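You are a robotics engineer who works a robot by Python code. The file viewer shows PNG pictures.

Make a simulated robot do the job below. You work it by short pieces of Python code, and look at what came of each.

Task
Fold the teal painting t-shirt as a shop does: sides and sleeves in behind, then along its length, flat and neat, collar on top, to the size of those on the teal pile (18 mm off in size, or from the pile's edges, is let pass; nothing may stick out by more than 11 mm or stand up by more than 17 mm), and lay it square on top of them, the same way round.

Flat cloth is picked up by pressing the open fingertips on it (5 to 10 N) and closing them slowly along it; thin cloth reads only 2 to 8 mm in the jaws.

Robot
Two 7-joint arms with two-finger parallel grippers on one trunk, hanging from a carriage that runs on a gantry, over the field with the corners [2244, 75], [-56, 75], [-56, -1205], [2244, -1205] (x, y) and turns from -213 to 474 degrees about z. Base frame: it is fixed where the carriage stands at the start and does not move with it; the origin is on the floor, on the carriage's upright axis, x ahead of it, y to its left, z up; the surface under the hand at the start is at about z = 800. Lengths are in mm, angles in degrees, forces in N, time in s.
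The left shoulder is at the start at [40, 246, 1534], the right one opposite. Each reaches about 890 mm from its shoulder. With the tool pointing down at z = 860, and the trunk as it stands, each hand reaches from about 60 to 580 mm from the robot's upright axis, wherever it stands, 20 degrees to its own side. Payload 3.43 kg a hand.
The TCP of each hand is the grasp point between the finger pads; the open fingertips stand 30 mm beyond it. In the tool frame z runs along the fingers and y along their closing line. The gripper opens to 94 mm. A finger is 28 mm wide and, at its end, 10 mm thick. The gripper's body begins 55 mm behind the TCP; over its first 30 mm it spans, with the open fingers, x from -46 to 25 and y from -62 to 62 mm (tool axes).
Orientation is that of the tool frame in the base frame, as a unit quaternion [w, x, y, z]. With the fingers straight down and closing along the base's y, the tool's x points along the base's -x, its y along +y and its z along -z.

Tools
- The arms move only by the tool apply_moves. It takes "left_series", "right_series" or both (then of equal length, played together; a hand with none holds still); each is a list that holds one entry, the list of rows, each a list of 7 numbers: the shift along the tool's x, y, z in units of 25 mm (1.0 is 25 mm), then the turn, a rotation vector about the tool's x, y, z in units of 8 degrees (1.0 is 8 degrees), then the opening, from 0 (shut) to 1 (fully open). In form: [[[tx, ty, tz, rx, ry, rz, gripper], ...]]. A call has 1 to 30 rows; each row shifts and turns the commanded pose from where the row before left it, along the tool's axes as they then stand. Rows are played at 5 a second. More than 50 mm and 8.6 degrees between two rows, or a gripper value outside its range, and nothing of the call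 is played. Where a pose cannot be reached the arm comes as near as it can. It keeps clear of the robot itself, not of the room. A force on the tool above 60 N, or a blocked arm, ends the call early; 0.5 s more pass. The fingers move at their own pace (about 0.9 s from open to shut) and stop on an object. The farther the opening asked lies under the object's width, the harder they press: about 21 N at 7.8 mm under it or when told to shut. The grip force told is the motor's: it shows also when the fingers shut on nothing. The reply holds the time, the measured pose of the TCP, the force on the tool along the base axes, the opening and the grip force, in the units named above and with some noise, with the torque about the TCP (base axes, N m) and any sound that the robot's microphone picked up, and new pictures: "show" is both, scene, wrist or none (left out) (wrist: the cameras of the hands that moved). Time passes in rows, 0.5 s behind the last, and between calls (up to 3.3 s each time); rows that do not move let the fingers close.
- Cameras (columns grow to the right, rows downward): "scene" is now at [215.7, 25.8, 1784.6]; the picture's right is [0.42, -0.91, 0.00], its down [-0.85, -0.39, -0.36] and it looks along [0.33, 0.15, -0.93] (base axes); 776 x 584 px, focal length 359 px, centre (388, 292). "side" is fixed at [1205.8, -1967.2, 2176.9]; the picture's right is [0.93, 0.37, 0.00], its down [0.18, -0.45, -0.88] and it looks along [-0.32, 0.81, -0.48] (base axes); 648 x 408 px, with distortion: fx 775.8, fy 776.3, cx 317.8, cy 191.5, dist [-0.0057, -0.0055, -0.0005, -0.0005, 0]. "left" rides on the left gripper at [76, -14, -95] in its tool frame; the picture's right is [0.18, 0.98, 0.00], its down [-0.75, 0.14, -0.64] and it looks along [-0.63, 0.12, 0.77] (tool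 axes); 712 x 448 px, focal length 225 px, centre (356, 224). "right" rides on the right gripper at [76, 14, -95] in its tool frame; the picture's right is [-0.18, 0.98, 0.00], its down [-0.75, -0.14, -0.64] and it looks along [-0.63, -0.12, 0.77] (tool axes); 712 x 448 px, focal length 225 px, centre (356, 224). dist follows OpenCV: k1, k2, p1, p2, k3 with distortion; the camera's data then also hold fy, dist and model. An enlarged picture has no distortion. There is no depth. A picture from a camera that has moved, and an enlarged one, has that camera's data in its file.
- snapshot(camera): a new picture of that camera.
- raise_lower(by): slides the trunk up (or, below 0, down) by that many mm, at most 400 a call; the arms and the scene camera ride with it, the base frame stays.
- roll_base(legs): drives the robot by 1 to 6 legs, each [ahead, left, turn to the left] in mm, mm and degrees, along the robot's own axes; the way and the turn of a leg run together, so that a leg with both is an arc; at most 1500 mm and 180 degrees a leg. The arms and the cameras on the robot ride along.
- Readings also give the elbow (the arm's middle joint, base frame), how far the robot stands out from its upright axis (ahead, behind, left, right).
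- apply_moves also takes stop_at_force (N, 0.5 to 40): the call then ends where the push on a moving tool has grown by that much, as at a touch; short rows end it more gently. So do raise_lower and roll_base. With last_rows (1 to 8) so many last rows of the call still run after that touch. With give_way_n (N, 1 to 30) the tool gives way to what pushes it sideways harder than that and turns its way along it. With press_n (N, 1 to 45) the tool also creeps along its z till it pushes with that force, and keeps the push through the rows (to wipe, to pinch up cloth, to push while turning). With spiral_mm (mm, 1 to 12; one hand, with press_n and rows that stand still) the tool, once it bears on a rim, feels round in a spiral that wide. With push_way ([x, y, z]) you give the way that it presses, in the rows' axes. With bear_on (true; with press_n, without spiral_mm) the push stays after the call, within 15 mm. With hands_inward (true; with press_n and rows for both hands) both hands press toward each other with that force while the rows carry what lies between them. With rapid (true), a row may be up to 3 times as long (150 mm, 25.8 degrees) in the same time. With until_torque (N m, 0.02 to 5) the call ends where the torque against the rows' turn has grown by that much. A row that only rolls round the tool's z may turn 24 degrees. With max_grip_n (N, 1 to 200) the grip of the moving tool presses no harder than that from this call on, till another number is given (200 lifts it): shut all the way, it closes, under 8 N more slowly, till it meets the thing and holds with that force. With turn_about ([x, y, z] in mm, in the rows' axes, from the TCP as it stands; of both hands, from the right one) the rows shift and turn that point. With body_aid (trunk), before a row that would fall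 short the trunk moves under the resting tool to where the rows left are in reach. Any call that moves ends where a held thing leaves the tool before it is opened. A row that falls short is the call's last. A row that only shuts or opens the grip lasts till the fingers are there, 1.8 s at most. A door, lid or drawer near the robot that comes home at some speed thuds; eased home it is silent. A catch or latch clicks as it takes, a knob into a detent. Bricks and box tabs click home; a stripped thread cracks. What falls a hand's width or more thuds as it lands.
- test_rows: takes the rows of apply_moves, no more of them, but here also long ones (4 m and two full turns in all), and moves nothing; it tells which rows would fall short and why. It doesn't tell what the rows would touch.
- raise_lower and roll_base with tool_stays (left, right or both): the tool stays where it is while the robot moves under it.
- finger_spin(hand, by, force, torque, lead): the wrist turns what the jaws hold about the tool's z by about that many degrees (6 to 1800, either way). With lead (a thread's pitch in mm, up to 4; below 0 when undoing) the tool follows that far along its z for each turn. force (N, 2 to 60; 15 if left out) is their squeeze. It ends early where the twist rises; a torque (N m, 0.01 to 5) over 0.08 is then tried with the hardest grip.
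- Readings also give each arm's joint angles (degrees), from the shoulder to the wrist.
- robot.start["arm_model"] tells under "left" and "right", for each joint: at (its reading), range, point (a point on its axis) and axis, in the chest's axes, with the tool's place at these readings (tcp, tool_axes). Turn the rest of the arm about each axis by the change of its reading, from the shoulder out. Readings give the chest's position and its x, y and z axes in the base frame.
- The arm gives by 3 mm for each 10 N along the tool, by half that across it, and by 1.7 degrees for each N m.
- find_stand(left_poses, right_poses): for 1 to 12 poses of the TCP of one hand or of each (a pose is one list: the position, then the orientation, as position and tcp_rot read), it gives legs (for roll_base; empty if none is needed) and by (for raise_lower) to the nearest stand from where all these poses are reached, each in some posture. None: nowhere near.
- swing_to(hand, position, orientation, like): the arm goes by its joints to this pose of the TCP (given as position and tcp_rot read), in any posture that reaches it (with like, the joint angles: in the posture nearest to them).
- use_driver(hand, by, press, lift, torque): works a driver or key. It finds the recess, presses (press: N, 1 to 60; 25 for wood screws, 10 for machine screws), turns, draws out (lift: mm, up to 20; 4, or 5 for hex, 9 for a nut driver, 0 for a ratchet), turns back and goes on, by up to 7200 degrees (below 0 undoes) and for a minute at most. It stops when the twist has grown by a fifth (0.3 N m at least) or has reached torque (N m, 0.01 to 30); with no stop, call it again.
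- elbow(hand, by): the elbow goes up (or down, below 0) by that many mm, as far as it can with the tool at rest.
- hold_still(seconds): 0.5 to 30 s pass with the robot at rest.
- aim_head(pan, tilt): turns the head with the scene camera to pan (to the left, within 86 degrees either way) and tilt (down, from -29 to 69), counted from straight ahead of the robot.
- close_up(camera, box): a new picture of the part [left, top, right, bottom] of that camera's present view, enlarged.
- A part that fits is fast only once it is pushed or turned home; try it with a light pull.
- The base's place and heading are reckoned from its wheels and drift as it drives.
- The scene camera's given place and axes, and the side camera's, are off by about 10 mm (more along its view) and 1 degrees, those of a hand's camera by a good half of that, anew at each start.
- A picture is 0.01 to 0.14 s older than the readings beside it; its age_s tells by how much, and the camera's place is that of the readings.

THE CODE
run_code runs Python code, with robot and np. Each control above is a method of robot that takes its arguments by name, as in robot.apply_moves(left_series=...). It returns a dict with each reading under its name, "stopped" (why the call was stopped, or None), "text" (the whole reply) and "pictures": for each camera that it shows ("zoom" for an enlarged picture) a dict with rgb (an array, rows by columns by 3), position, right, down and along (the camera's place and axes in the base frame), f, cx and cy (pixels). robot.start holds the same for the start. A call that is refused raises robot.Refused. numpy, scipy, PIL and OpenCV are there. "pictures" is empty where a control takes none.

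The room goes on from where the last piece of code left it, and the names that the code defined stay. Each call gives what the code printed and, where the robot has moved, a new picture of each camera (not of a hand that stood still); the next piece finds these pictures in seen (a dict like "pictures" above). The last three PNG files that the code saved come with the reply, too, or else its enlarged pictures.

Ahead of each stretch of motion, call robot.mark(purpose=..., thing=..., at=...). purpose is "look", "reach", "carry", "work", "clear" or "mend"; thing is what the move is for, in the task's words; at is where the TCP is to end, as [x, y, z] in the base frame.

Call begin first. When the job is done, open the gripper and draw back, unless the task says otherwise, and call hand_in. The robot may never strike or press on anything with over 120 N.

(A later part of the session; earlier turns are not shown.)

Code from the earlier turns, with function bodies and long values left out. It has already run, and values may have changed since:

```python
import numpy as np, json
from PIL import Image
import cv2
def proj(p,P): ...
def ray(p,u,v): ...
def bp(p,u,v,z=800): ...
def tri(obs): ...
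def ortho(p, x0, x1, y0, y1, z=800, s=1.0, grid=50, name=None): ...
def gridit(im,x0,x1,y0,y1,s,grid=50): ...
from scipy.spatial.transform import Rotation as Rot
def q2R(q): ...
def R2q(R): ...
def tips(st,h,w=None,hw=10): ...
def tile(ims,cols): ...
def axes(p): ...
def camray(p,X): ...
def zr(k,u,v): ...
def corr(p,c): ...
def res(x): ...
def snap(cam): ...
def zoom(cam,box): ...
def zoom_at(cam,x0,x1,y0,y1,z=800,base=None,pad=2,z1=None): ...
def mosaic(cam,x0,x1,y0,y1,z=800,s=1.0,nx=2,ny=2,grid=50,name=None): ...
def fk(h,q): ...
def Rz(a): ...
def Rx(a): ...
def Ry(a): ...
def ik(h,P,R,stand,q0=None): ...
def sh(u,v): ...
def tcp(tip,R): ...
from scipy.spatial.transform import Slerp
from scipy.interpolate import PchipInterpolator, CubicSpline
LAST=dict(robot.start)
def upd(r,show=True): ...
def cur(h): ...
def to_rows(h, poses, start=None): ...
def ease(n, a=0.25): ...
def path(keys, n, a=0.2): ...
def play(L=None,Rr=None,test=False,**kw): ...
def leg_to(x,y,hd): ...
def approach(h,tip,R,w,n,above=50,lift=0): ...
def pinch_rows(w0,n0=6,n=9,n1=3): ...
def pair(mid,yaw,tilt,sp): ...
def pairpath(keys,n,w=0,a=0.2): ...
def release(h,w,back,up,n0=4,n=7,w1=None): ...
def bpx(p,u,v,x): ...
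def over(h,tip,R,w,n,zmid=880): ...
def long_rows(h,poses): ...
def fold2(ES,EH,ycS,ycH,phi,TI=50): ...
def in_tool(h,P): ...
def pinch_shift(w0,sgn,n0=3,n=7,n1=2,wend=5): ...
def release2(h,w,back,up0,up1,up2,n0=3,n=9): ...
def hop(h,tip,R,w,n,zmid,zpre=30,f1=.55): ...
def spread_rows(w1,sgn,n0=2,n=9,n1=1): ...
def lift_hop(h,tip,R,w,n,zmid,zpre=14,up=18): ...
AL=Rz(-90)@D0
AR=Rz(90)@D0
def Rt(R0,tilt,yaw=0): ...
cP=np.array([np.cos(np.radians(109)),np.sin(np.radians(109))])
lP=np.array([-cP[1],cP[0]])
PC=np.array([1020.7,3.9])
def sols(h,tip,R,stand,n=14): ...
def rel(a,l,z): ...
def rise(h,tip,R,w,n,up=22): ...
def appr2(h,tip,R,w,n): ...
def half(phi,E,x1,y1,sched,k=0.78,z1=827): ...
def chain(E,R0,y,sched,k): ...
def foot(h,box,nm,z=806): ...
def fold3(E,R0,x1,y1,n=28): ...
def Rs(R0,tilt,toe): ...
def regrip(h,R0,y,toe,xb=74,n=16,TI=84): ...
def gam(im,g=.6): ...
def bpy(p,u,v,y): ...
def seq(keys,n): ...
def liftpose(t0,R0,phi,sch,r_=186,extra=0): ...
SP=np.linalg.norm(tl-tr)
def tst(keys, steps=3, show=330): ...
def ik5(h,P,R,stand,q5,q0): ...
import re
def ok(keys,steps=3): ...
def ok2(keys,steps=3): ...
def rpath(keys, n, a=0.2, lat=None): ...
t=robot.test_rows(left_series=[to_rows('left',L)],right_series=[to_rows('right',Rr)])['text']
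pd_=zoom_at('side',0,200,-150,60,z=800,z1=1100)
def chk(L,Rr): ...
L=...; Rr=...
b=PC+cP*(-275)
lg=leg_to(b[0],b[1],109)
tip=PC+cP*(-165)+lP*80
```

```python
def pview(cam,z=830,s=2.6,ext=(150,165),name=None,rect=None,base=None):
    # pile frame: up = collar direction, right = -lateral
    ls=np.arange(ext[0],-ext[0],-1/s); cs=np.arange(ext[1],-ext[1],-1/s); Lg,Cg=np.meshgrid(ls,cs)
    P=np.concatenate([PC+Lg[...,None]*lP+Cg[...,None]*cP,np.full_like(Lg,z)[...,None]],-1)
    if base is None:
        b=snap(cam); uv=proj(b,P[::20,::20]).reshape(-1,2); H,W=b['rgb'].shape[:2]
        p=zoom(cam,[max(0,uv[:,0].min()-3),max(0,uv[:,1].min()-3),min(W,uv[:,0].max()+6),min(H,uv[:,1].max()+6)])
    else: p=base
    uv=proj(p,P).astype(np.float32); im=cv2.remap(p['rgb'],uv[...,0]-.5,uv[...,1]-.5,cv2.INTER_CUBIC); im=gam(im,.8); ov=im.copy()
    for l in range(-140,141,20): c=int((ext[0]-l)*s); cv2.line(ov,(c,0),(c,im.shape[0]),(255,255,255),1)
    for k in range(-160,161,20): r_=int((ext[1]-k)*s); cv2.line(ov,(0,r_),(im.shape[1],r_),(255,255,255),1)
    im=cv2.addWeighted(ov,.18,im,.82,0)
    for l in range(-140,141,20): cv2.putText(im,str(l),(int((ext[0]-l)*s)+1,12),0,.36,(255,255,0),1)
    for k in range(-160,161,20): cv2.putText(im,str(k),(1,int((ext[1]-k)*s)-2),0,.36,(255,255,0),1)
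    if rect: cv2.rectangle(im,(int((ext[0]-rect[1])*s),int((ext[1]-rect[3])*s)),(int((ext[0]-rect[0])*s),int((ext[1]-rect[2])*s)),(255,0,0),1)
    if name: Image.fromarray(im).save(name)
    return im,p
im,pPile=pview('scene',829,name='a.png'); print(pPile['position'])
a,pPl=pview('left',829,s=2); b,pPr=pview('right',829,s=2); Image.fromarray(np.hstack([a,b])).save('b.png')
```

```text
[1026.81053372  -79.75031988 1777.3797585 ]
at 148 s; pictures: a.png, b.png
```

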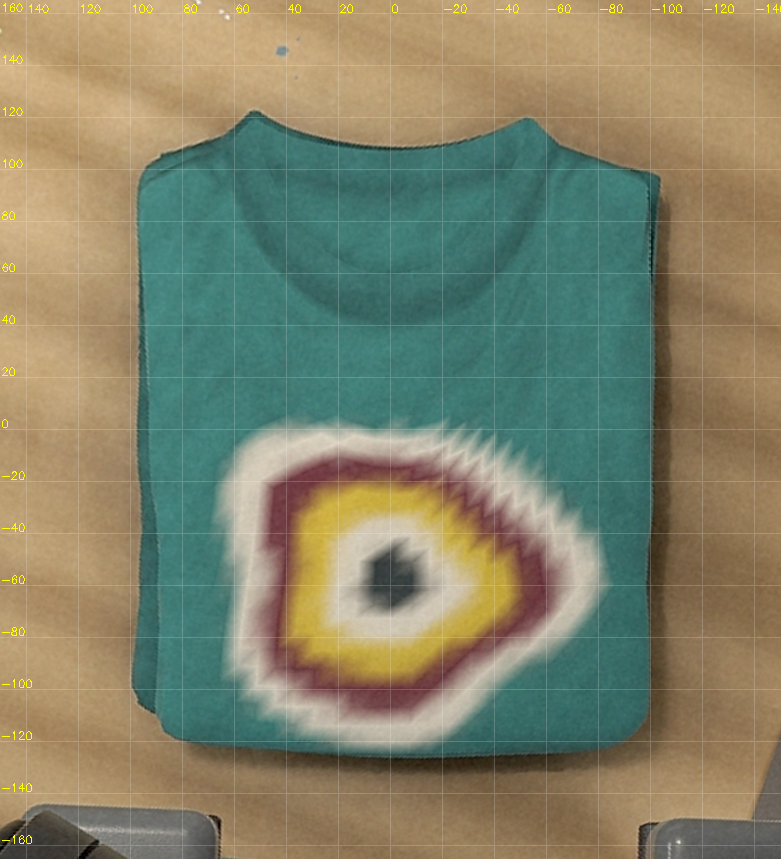

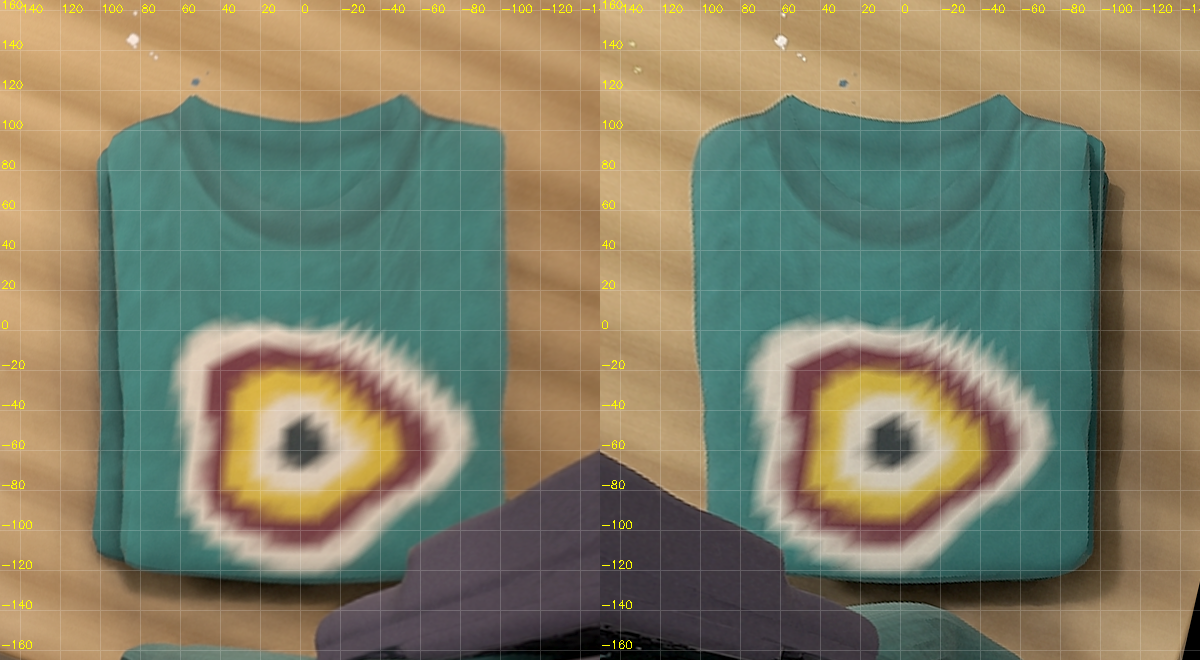

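```python
def pf(P): d=np.asarray(P)[:2]-PC; return np.array([d@cP,d@lP,*np.asarray(P)[2:]]).round(1)
def pw(c,l,z): return np.array([*(PC+c*cP+l*lP),z])
robot.mark(purpose='carry',thing='teal painting t-shirt',at=[float(v) for v in pw(-27,78.5,1036)])
r=upd(robot.raise_lower(by=-30))
b=pw(-141,-1.5,0); lg=leg_to(b[0],b[1],109.2); print(lg)
r=upd(robot.roll_base(legs=[lg],stop_at_force=20))
print(pf(cur('left')[0]),pf(cur('right')[0]),pf(LAST['robot x, y, heading'][:2]))
Image.fromarray(zoom_at('side',880,1200,-200,150,z=800,z1=1020)['rgb']).save('b.png')
pl=zoom('left',[250,40,560,240]); pr=zoom('right',[170,40,480,240]); Image.fromarray(np.hstack([gam(pl['rgb'],.8),gam(pr['rgb'],.8)])).save('a.png')
```

```text
stopped: None | base [1114.4, -277.5, 107.6] chest [1116.1, -277.1, 1511.7]
  left tip [1004.5 -195.2 1007.2] z [ 0.03 -0.1  -0.99] y [-0.29  0.95 -0.1 ] F [-0.5, -0.3, -0.2] w 8.4 gf 13.0 q [6.4, 33.2, -91.3, 130.0, 61.3, -103.3, -60.4] el [707.0, -330.0, 1213.0]
  right tip [1157.5 -146.6 1006.3] z [ 0.04 -0.1  -0.99] y [ 0.29 -0.95  0.11] F [0.1, 0.6, 1.5] w 9.0 gf 20.3 q [7.5, 32.3, -92.2, 129.2, 61.8, -104.3, -58.6] el [1475.0, -82.0, 1211.0]
[155.61851962365793, -2.8904899386647074, 1.6000000000000085]
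stopped: None | base [1070.8, -129.0, 108.9] chest [1070.5, -130.5, 1511.8]
  left tip [ 956.7  -51.7 1007. ] z [ 0.04 -0.1  -0.99] y [-0.31  0.94 -0.1 ] F [-0.7, 0.3, 0.5] w 8.4 gf 13.0 q [6.3, 33.2, -91.2, 129.9, 61.4, -103.3, -60.5] el [664.0, -194.0, 1213.0]
  right tip [1.1082e+03 9.0000e-01 1.0060e+03] z [ 0.04 -0.1  -0.99] y [ 0.31 -0.94  0.11] F [-0.3, 0.1, 0.1] w 9.0 gf 20.8 q [7.5, 32.3, -92.1, 129.1, 61.8, -104.3, -58.7] el [1424.0, 73.9, 1211.0]
[ -31.7   78.6 1007. ] [ -31.3  -81.8 1006. ] [-142.    -4.1]
at 152 s; pictures: scene, right, left, side, b.png, a.png
```

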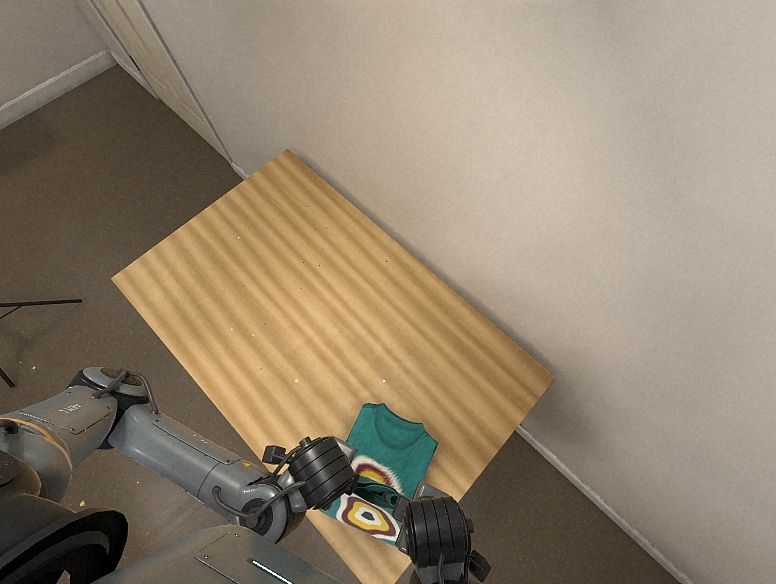

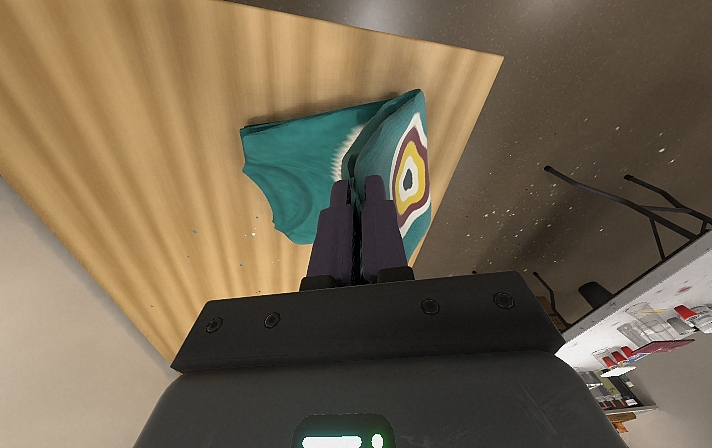

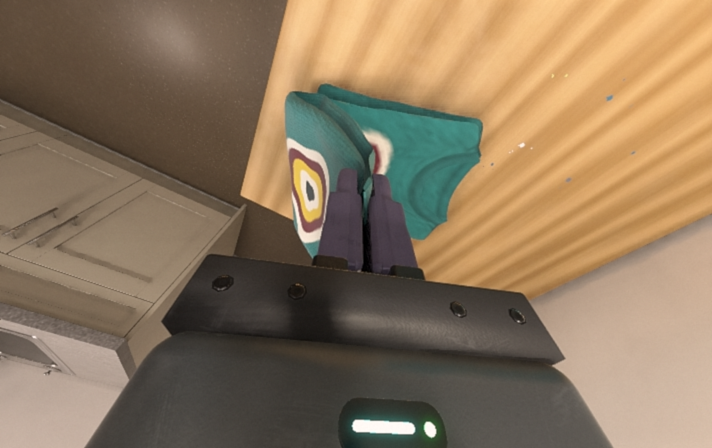

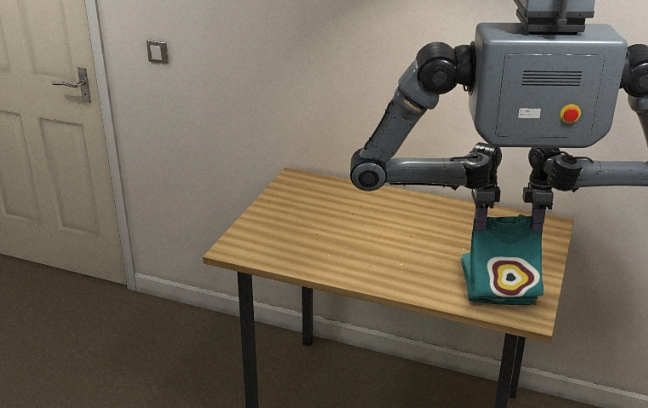

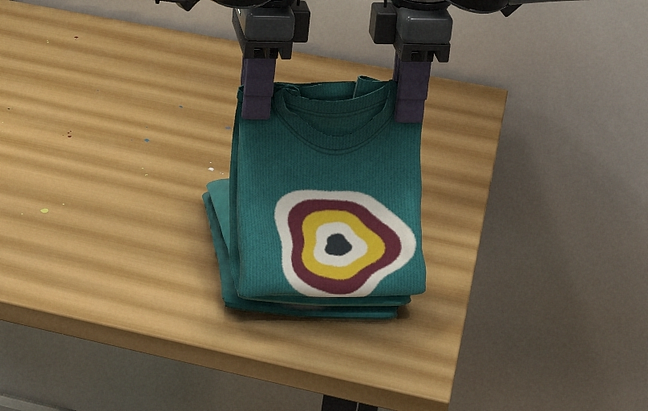

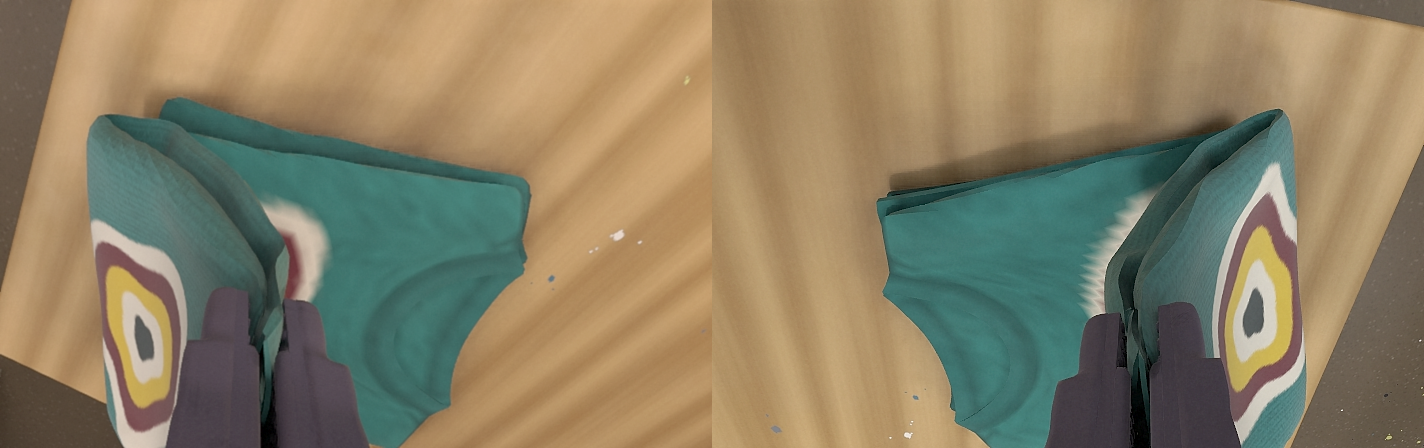

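```python
im,p=pview('scene',829,ext=(150,185),s=2.2,name='a.png',rect=(-100,94,-125,119))
def bpl(p,u,v,l):
    d=ray(p,u,v); n=np.r_[lP,0]; t=(l-(p['position'][:2]-PC)@lP)/(d@n); return p['position']+t*d
print('left fold corner',pf(bpl(pl,100,118,93)),'right fold corner',pf(bpl(pr,566,111,-99)))
tl,RLc=cur('left'); tr,RRc=cur('right'); cl,cr=pf(tl),pf(tr)
def lay(n=24,cE=70,zE=851,tE=-50):
    c0=(cl[0]+cr[0])/2; z0=(cl[2]+cr[2])/2; piv=np.array([-122.,843.])
    r0=np.hypot(c0-piv[0],z0-piv[1]); a0=np.arctan2(z0-piv[1],c0-piv[0]); r1=np.hypot(cE-piv[0],zE-piv[1]); a1=np.arctan2(zE-piv[1],cE-piv[0])
    L=[];Rr=[]
    for s in ease(n,.18):
        a=a0+(a1-a0)*s; r_=r0+(r1-r0)*s; c=piv[0]+r_*np.cos(a); z=piv[1]+r_*np.sin(a); tlt=-6+(tE+6)*(0.6*s+0.4*s*s)
        L.append((pw(c+(cl[0]-c0)*(1-s)+1*s,cl[1],z),Rt(AL,tlt,109),0)); Rr.append((pw(c+(cr[0]-c0)*(1-s)-1*s,cr[1],z),Rt(AR,tlt,109),0))
    return L,Rr,(r0,r1)
for tE in(-52,-50,-47):
    L,Rr,rr=lay(tE=tE); print(tE,rr,chk(L,Rr))
```

```text
left fold corner [-128.4   93.   857.7] right fold corner [-128.1  -99.   826. ]
-52 (np.float64(186.87562708924887), np.float64(192.16659439142902)) [('left', '23', 'the arm would meet the robot', '4.0'), ('right', '23', 'the arm would meet the robot', '4.0')]
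-50 (np.float64(186.87562708924887), np.float64(192.16659439142902)) ok
-47 (np.float64(186.87562708924887), np.float64(192.16659439142902)) ok
at 153 s; pictures: scene, side, a.png
```

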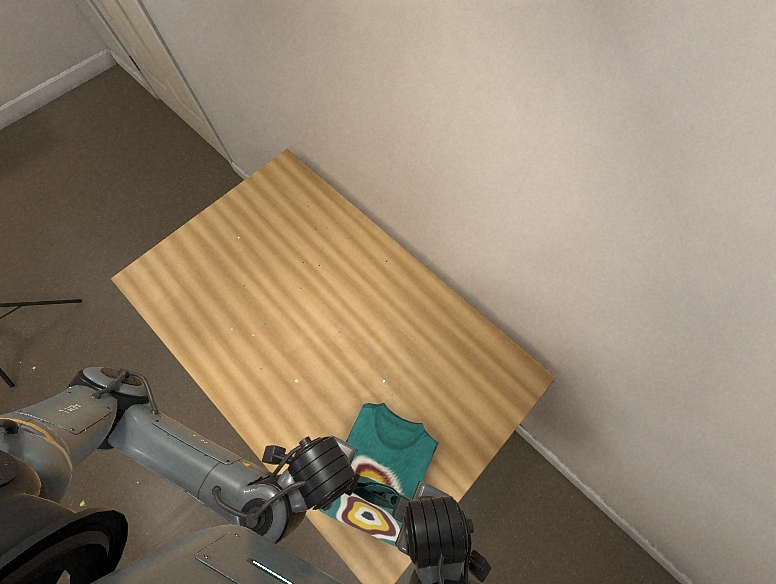

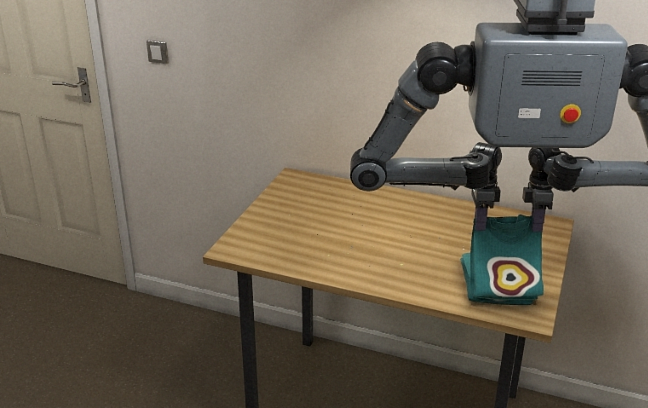

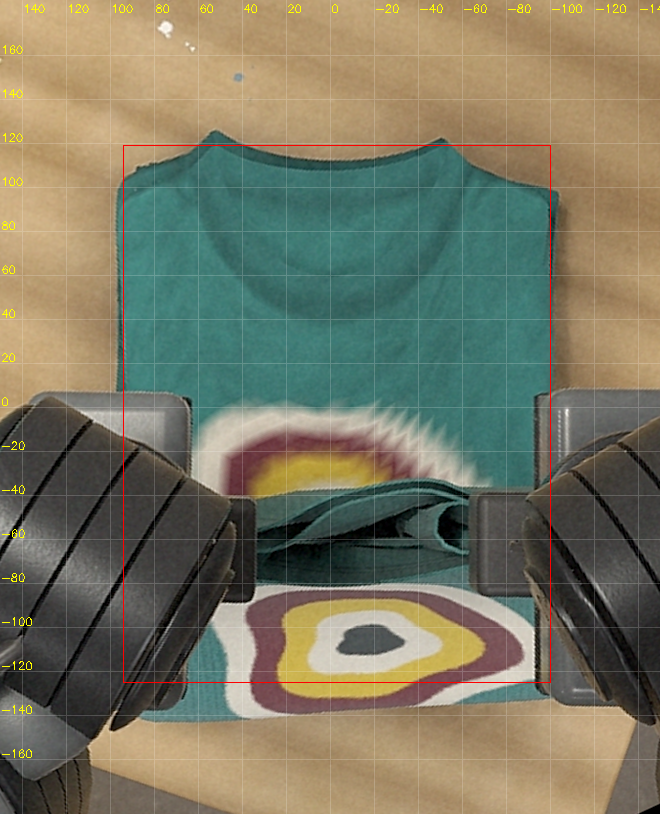

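```python
L,Rr,_=lay(tE=-49); ss=ease(24,.18)
L=[(t+np.r_[lP*1.5*s,0],R,0) for (t,R,w),s in zip(L,ss)]; Rr=[(t-np.r_[lP*1.5*s,0],R,0) for (t,R,w),s in zip(Rr,ss)]
print(chk(L,Rr))
robot.mark(purpose='carry',thing='teal painting t-shirt',at=[float(v) for v in tcp(L[-1][0],L[-1][1])])
r=play(L,Rr)
print(pf(cur('left')[0]),pf(cur('right')[0]))
im,p=pview('scene',848,ext=(150,165),s=2.4,name='a.png',rect=(-100,94,-125,119))
Image.fromarray(zoom_at('side',880,1170,-150,150,z=800,z1=900)['rgb']).save('b.png')
pl=zoom('left',[230,60,480,260]); pr=zoom('right',[240,60,490,260]); Image.fromarray(np.hstack([gam(pl['rgb'],.8),gam(pr['rgb'],.8)])).save('c.png')
```

```text
ok
stopped: None | base [1070.9, -129.2, 108.9] chest [1070.8, -130.4, 1512.3]
  left tip [922.5  45.6 851.7] z [ 0.25 -0.71 -0.66] y [-0.21  0.62 -0.75] F [2.7, -0.5, 4.8] w 8.4 gf 13.2 q [5.1, -9.5, -22.0, 55.0, 34.1, -112.2, -101.6] el [870.0, -96.0, 1184.0]
  right tip [1076.9   97.9  853.4] z [ 0.24 -0.71 -0.66] y [ 0.21 -0.62  0.75] F [0.3, -0.8, 13.2] w 9.0 gf 21.1 q [5.1, -9.7, -22.2, 55.1, 34.8, -112.5, -101.9] el [1206.0, 20.0, 1184.0]
[ 71.4  79.3 851.7] [ 70.6 -83.7 853.4]
at 158 s; pictures: scene, right, left, side, a.png, b.png, c.png
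```

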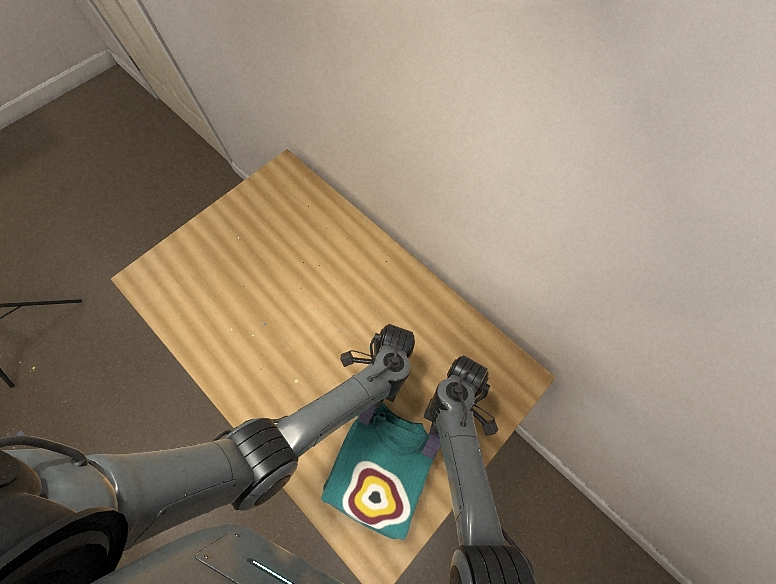

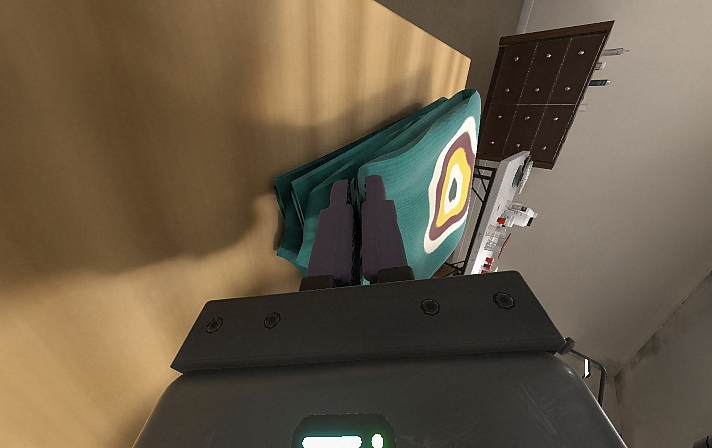

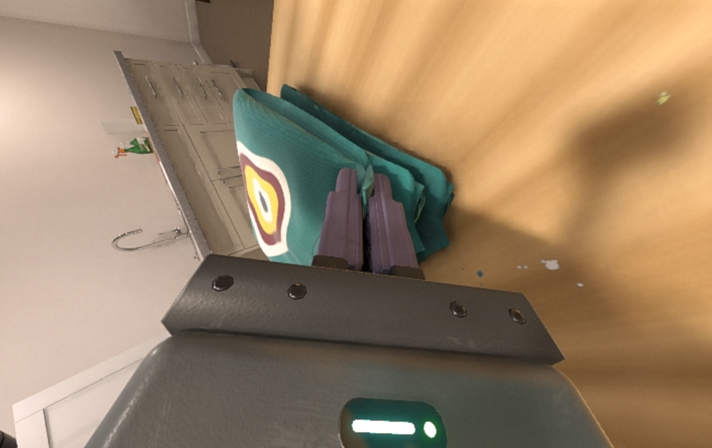

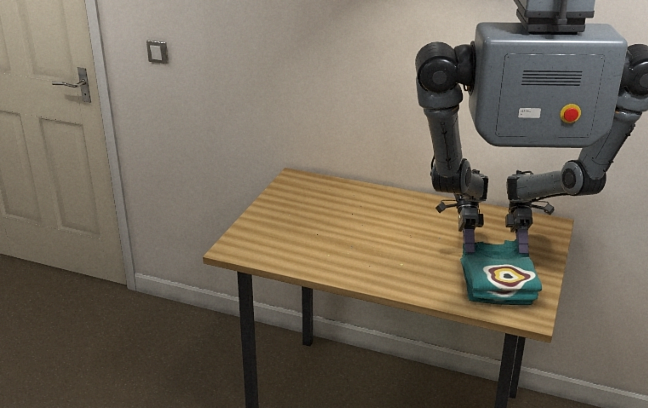

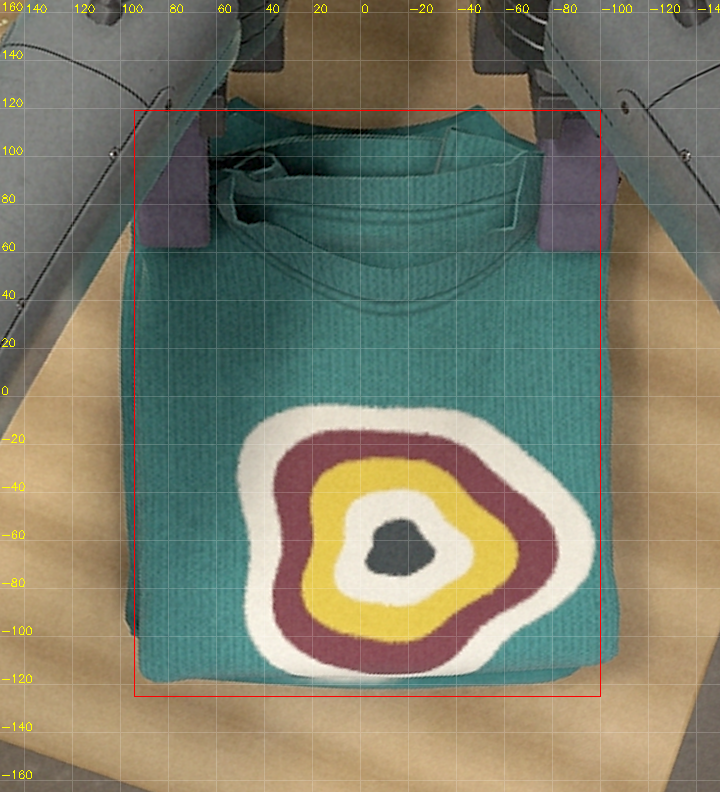

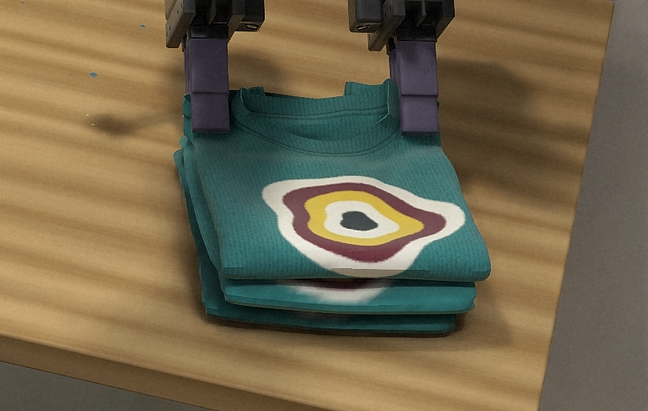

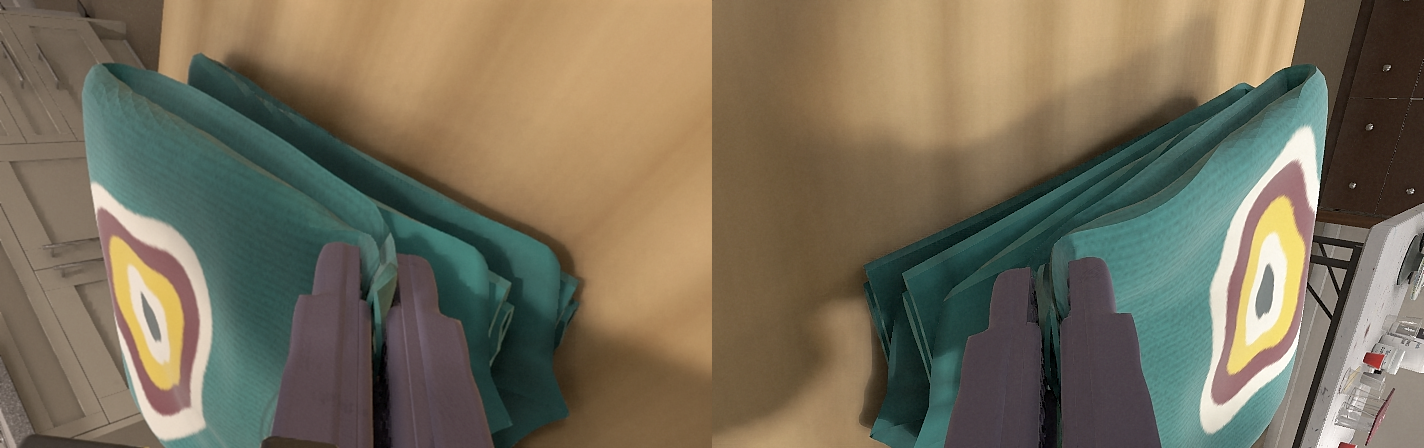

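```python
def letgo(h,R0,sg,fw=40,out=20,tE=-40,w=26):
    t0,Rc=cur(h); up=Rc[:,1]*np.sign(Rc[2,1]); w0=LAST[h+'_grip_width']; F=np.r_[cP,0]; Lt=np.r_[lP,0]*sg
    P=[(t0+up*(wi-w0)/2+[0,0,dz],Rc,wi) for wi,dz in((w0,2.5),(17,3),(w,3),(w,3))]; P[0]=(P[0][0],Rc,14); t1=P[-1][0]
    P+=path([(0,t1,Rc,w),(0.5,t1+F*fw*.68+Lt*out*.55+[0,0,1],Rt(R0,(tE-49)/2,109),w+2),(0.78,t1+F*fw+Lt*out+[0,0,5],Rt(R0,tE,109),w+2),(1,t1+F*(fw+6)+Lt*(out+14)+[0,0,22],Rt(R0,tE+7,109),w+2)],13)
    return P
for fw,out,tE in((42,16,-44),(42,22,-41),(38,28,-38)):
    L=letgo('left',AL,1,fw,out,tE); Rr=letgo('right',AR,-1,fw,out,tE); c=chk(L,Rr); print(fw,out,tE,c)
    if c=='ok': break
if c=='ok':
    robot.mark(purpose='clear',thing='teal painting t-shirt',at=[float(v) for v in tcp(L[-1][0],L[-1][1])])
    r=play(L,Rr)
    im,p=pview('scene',855,ext=(150,165),s=2.4,name='a.png',rect=(-100,94,-125,119))
    Image.fromarray(zoom_at('side',880,1170,-150,150,z=800,z1=900)['rgb']).save('b.png')
    pl=zoom('left',[210,60,480,270]); pr=zoom('right',[240,60,510,270]); Image.fromarray(np.hstack([gam(pl['rgb'],.8),gam(pr['rgb'],.8)])).save('c.png')
```

```text
42 16 -44 ok
stopped: None | base [1070.9, -129.2, 108.9] chest [1070.7, -130.7, 1512.2]
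  left tip [880.   75.  881.9] z [ 0.2  -0.57 -0.8 ] y [-0.26  0.75 -0.61] F [1.4, 0.1, -1.2] w 28.5 gf 0.1 q [1.2, -2.8, -25.2, 73.3, 34.9, -113.8, -100.6] el [841.0, -130.0, 1175.0]
  right tip [1092.2  145.9  882. ] z [ 0.2  -0.57 -0.8 ] y [ 0.26 -0.76  0.6 ] F [-0.7, 0.6, 2.6] w 29.1 gf 0.1 q [1.1, -2.7, -26.1, 73.5, 35.6, -113.8, -100.6] el [1251.0, 10.0, 1175.0]
at 162 s; pictures: scene, right, left, side, a.png, b.png, c.png
```

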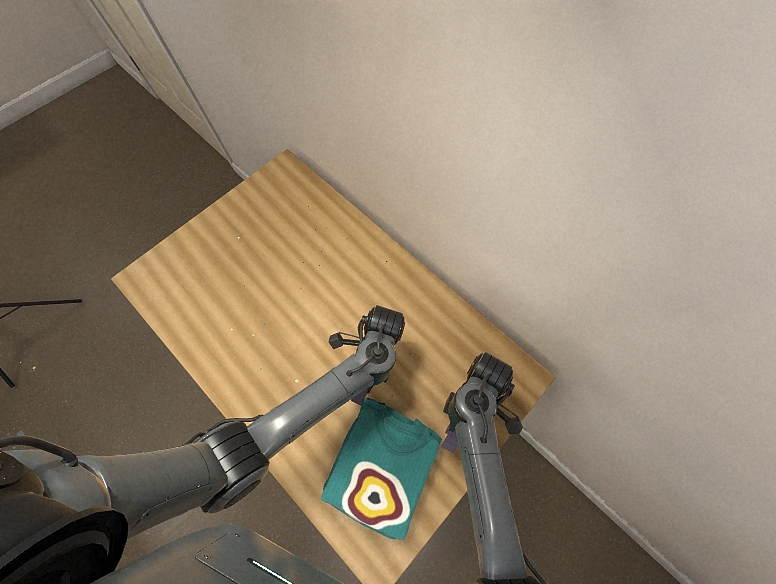

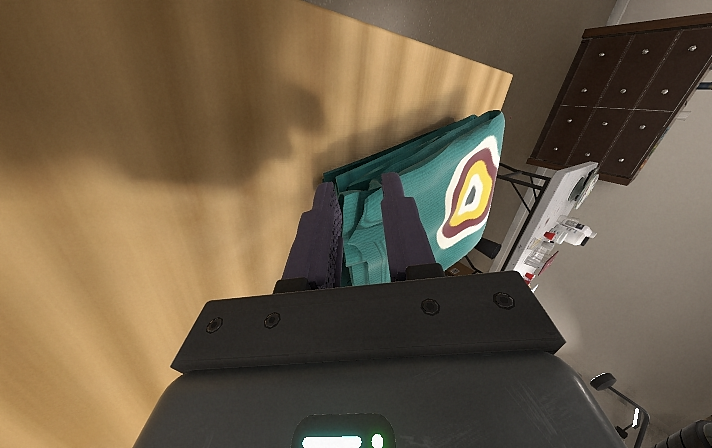

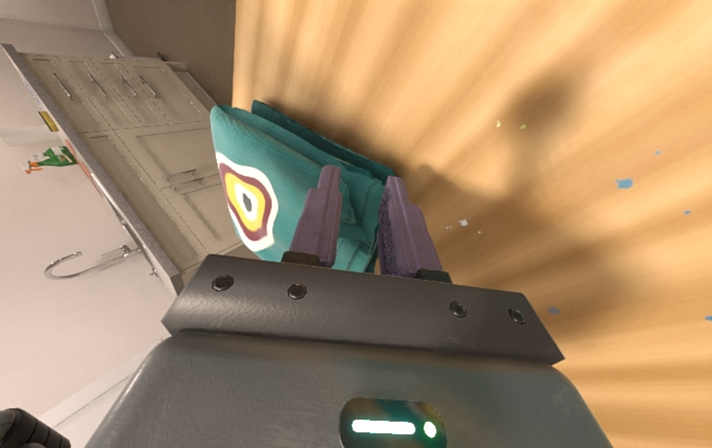

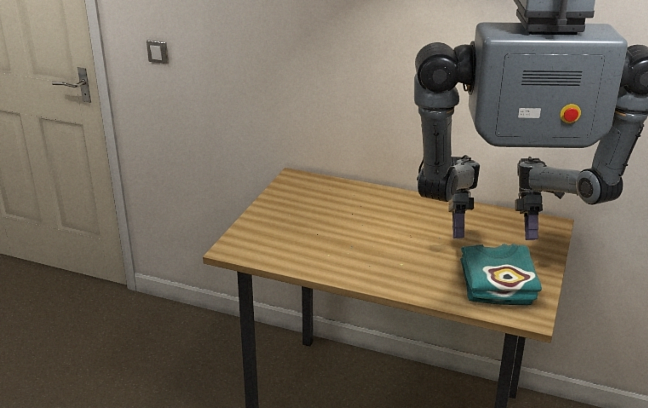

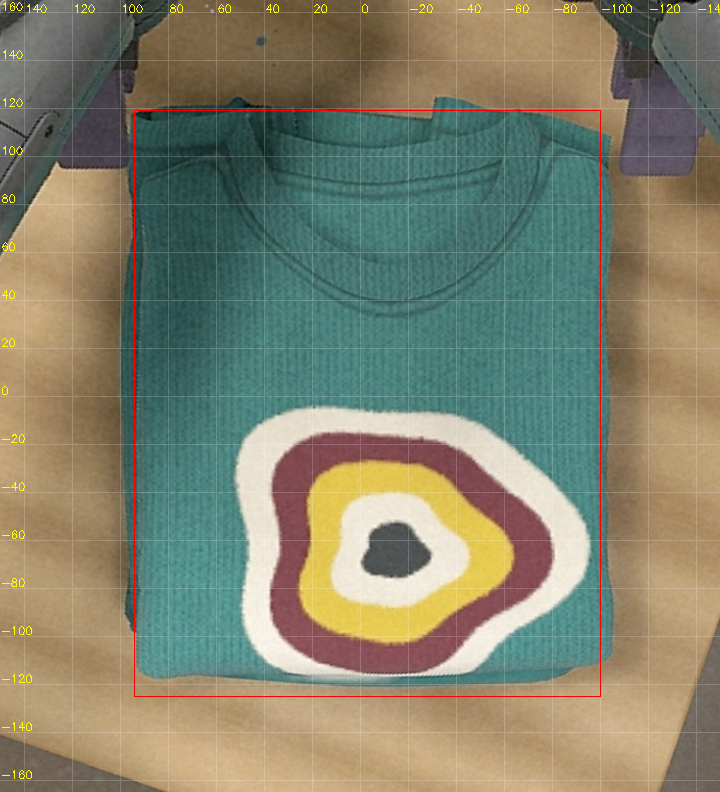

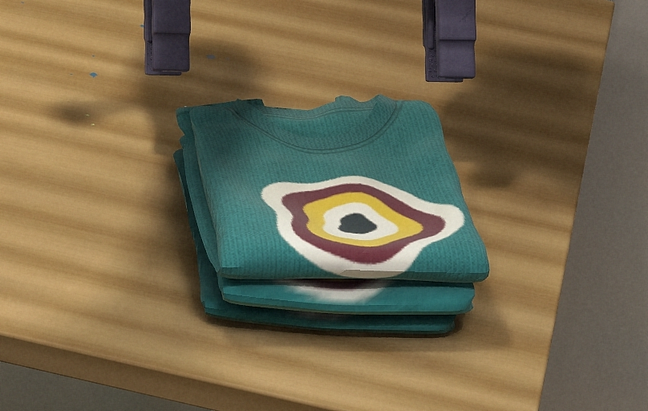

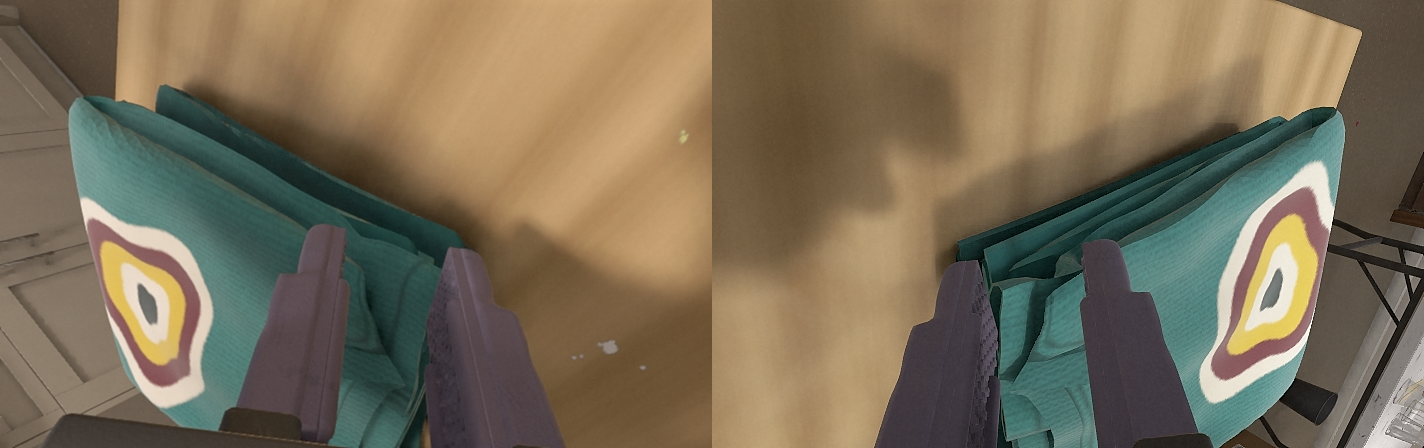

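```python
def zoomP(cam,c0,c1,l0,l1,z0,z1):
    b=snap(cam); uv=proj(b,np.array([pw(c,l,z) for c in(c0,c1) for l in(l0,l1) for z in(z0,z1)])); H,W=b['rgb'].shape[:2]
    return zoom(cam,[max(0,uv[:,0].min()-2),max(0,uv[:,1].min()-2),min(W,uv[:,0].max()+2),min(H,uv[:,1].max()+2)])
pS=zoomP('scene',40,135,-115,110,845,865); Image.fromarray(gam(pS['rgb'],.62)).save('a.png')
pD=zoomP('side',-130,130,-110,105,835,875); Image.fromarray(gam(pD['rgb'],.7)).save('b.png')
pl=zoom('left',[300,140,420,280]); pr=zoom('right',[310,155,430,290]); Image.fromarray(np.hstack([gam(pl['rgb'],.6),gam(pr['rgb'],.6)])).save('c.png')
```

```text
at 162 s; pictures: a.png, b.png, c.png
```

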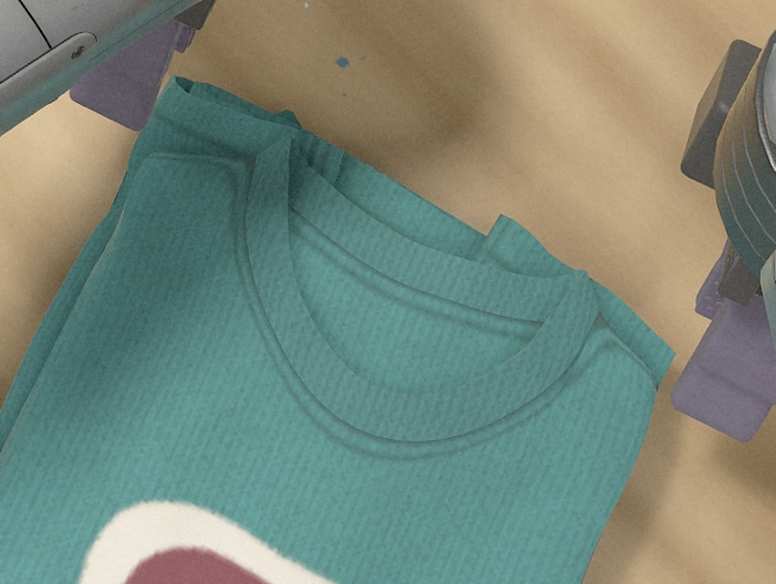

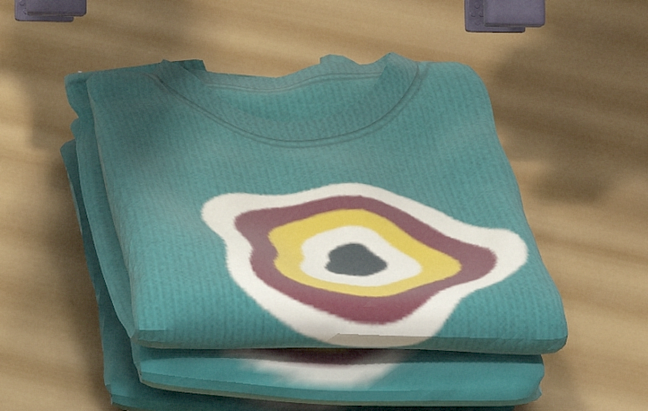

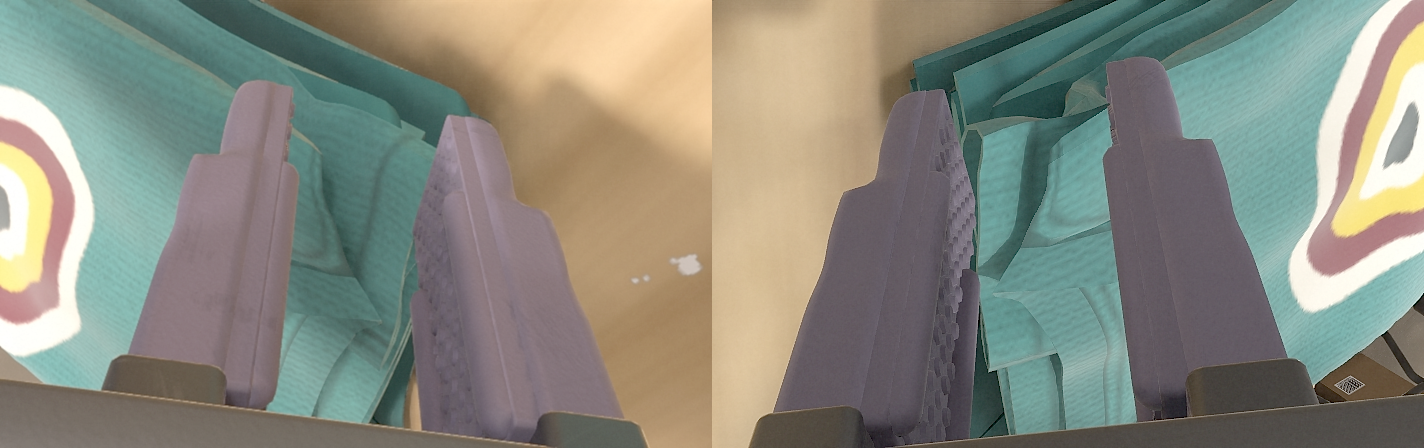

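```python
pT=zoomP('scene',-135,135,-115,110,845,865); Image.fromarray(gam(pT['rgb'],.7)).save('a.png')
def T(nm,*o): X,e=tri(list(o)); print(nm,pf(X),np.round(e,1))
T('L tip',(pS,290,139),(pl,380,320)); T('R tip',(pS,583,270),(pr,281,291)); T('flap',(pS,500,214),(pr,278,370))
T('L shoulder',(pS,145,158),(pl,322,152)); T('R shoulder',(pS,657,385),(pr,394,108)); T('R hem',(pS,676,355),(pr,252,128)); T('L hem',(pS,175,76),(pD,66,78))
T('neck low',(pS,398,441),(pD,300,142))
def dark(p,box):
    g=p['rgb'].astype(int); m=(g.max(2)<110)&(np.abs(g[...,0]-g[...,1])<18); mm=np.zeros_like(m); mm[box[1]:box[3],box[0]:box[2]]=True; v,u=np.nonzero(m&mm); return u.mean()+.5,v.mean()+.5
def blobs(p,col,near,rad):
    g=p['rgb'].astype(float); u,v=near; return g
c0=pw(-64,-15,860); obs=[]
for p in (pT,pD,zoom('left',[200,140,300,260]),zoom('right',[420,130,520,260])):
    u,v=proj(p,c0); k=int(p['f']*22/np.linalg.norm(c0-p['position'])); obs.append((p,*dark(p,[max(0,int(u-k)),max(0,int(v-k)),int(u+k),int(v+k)])))
T('print centre',*obs); T('print centre (hands)',*obs[2:])
pl2=zoom('left',[200,90,340,280]); pr2=zoom('right',[380,95,520,285]); Image.fromarray(np.hstack([gam(pl2['rgb'],.7),gam(pr2['rgb'],.7)])).save('c.png')
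```

```text
L tip [115.8  47.5 853.1] [0.3 0.3]
R tip [119.9 -63.8 861.7] [0.5 0.5]
flap [124.8 -30.8 854.8] [0.3 0.3]
L shoulder [ 88.5  91.  858. ] [0.4 0.4]
R shoulder [  92.1 -102.7  875.2] [4.9 4.9]
R hem [ 109.7 -104.1  851.2] [1.9 1.9]
L hem [119.   96.5 842. ] [1.3 1.3]
neck low [ 44.6 -17.  855.7] [11.5 11.5]
print centre [-63.8 -12.5 862.3] [1.6 0.8 1.4 0. ]
print centre (hands) [-64.8 -11.7 861.6] [0.1 0.1]
at 162 s; pictures: a.png, c.png
```

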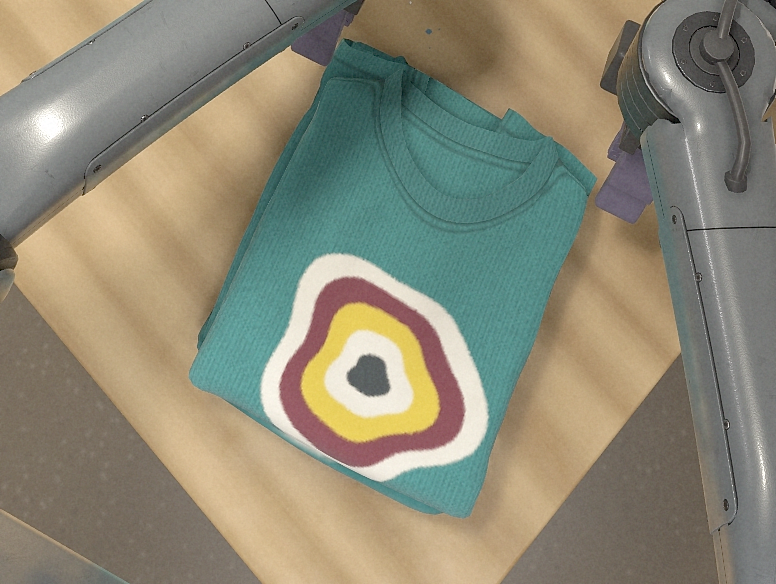

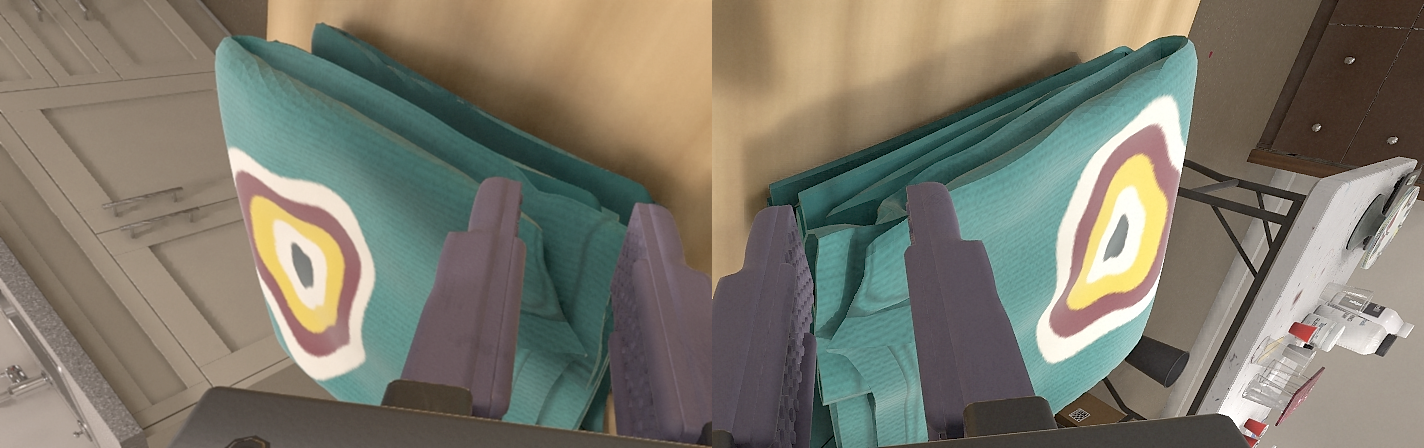

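```python
VL=Rt(AL,0,109); VR=Rt(AR,0,109)
def to_press(h,tip,R,w,n,zmid):
    t0,R0=cur(h); w0=LAST[h+'_grip_width']; S=Slerp([0,1],Rot.from_matrix([R0,R]))
    m=t0+(tip-t0)*.5; m[2]=zmid; m2=t0+(tip-t0)*.97; m2[2]=tip[2]+14
    return path([(0,t0,R0,w0),(0.4,m,S(.55).as_matrix(),w),(0.78,m2,S(.98).as_matrix(),w),(1,tip,R,w)],n)
L=to_press('left',pw(68,74,862),VL,0,13,893); Rr=to_press('right',pw(72,-85,866),VR,0,13,897)
c=chk(L,Rr); print(c)
if c=='ok':
    robot.mark(purpose='mend',thing='teal painting t-shirt',at=[float(v) for v in pw(68,74,885)])
    r=play(L,Rr); print(pf(cur('left')[0]),pf(cur('right')[0]))
    im,p=pview('scene',855,ext=(150,165),s=2.4,name='a.png',rect=(-100,94,-125,119))
    pl=zoom('left',[150,70,500,290]); pr=zoom('right',[220,70,570,290]); Image.fromarray(np.hstack([gam(pl['rgb'],.7),gam(pr['rgb'],.7)])).save('c.png')
```

```text
ok
stopped: None | base [1070.9, -129.2, 108.9] chest [1070.7, -130.7, 1511.7]
  left tip [928.4  44.2 862.5] z [ 0. -0. -1.] y [-0.33  0.95 -0.  ] F [-1.6, -0.9, 0.5] w 0.0 gf 16.9 q [-22.1, 4.7, -39.5, 98.7, 43.1, -74.9, -93.5] el [852.0, -275.0, 1188.0]
  right tip [1077.2   99.9  866.2] z [-0.01  0.   -1.  ] y [ 0.33 -0.94 -0.  ] F [-1.4, -0.6, 0.6] w 0.0 gf 16.5 q [-22.5, 4.7, -38.4, 99.8, 42.6, -75.0, -94.3] el [1333.0, -111.0, 1189.0]
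[ 68.1  74.1 862.5] [ 72.4 -84.7 866.2]
at 165 s; pictures: scene, right, left, side, a.png, c.png
```

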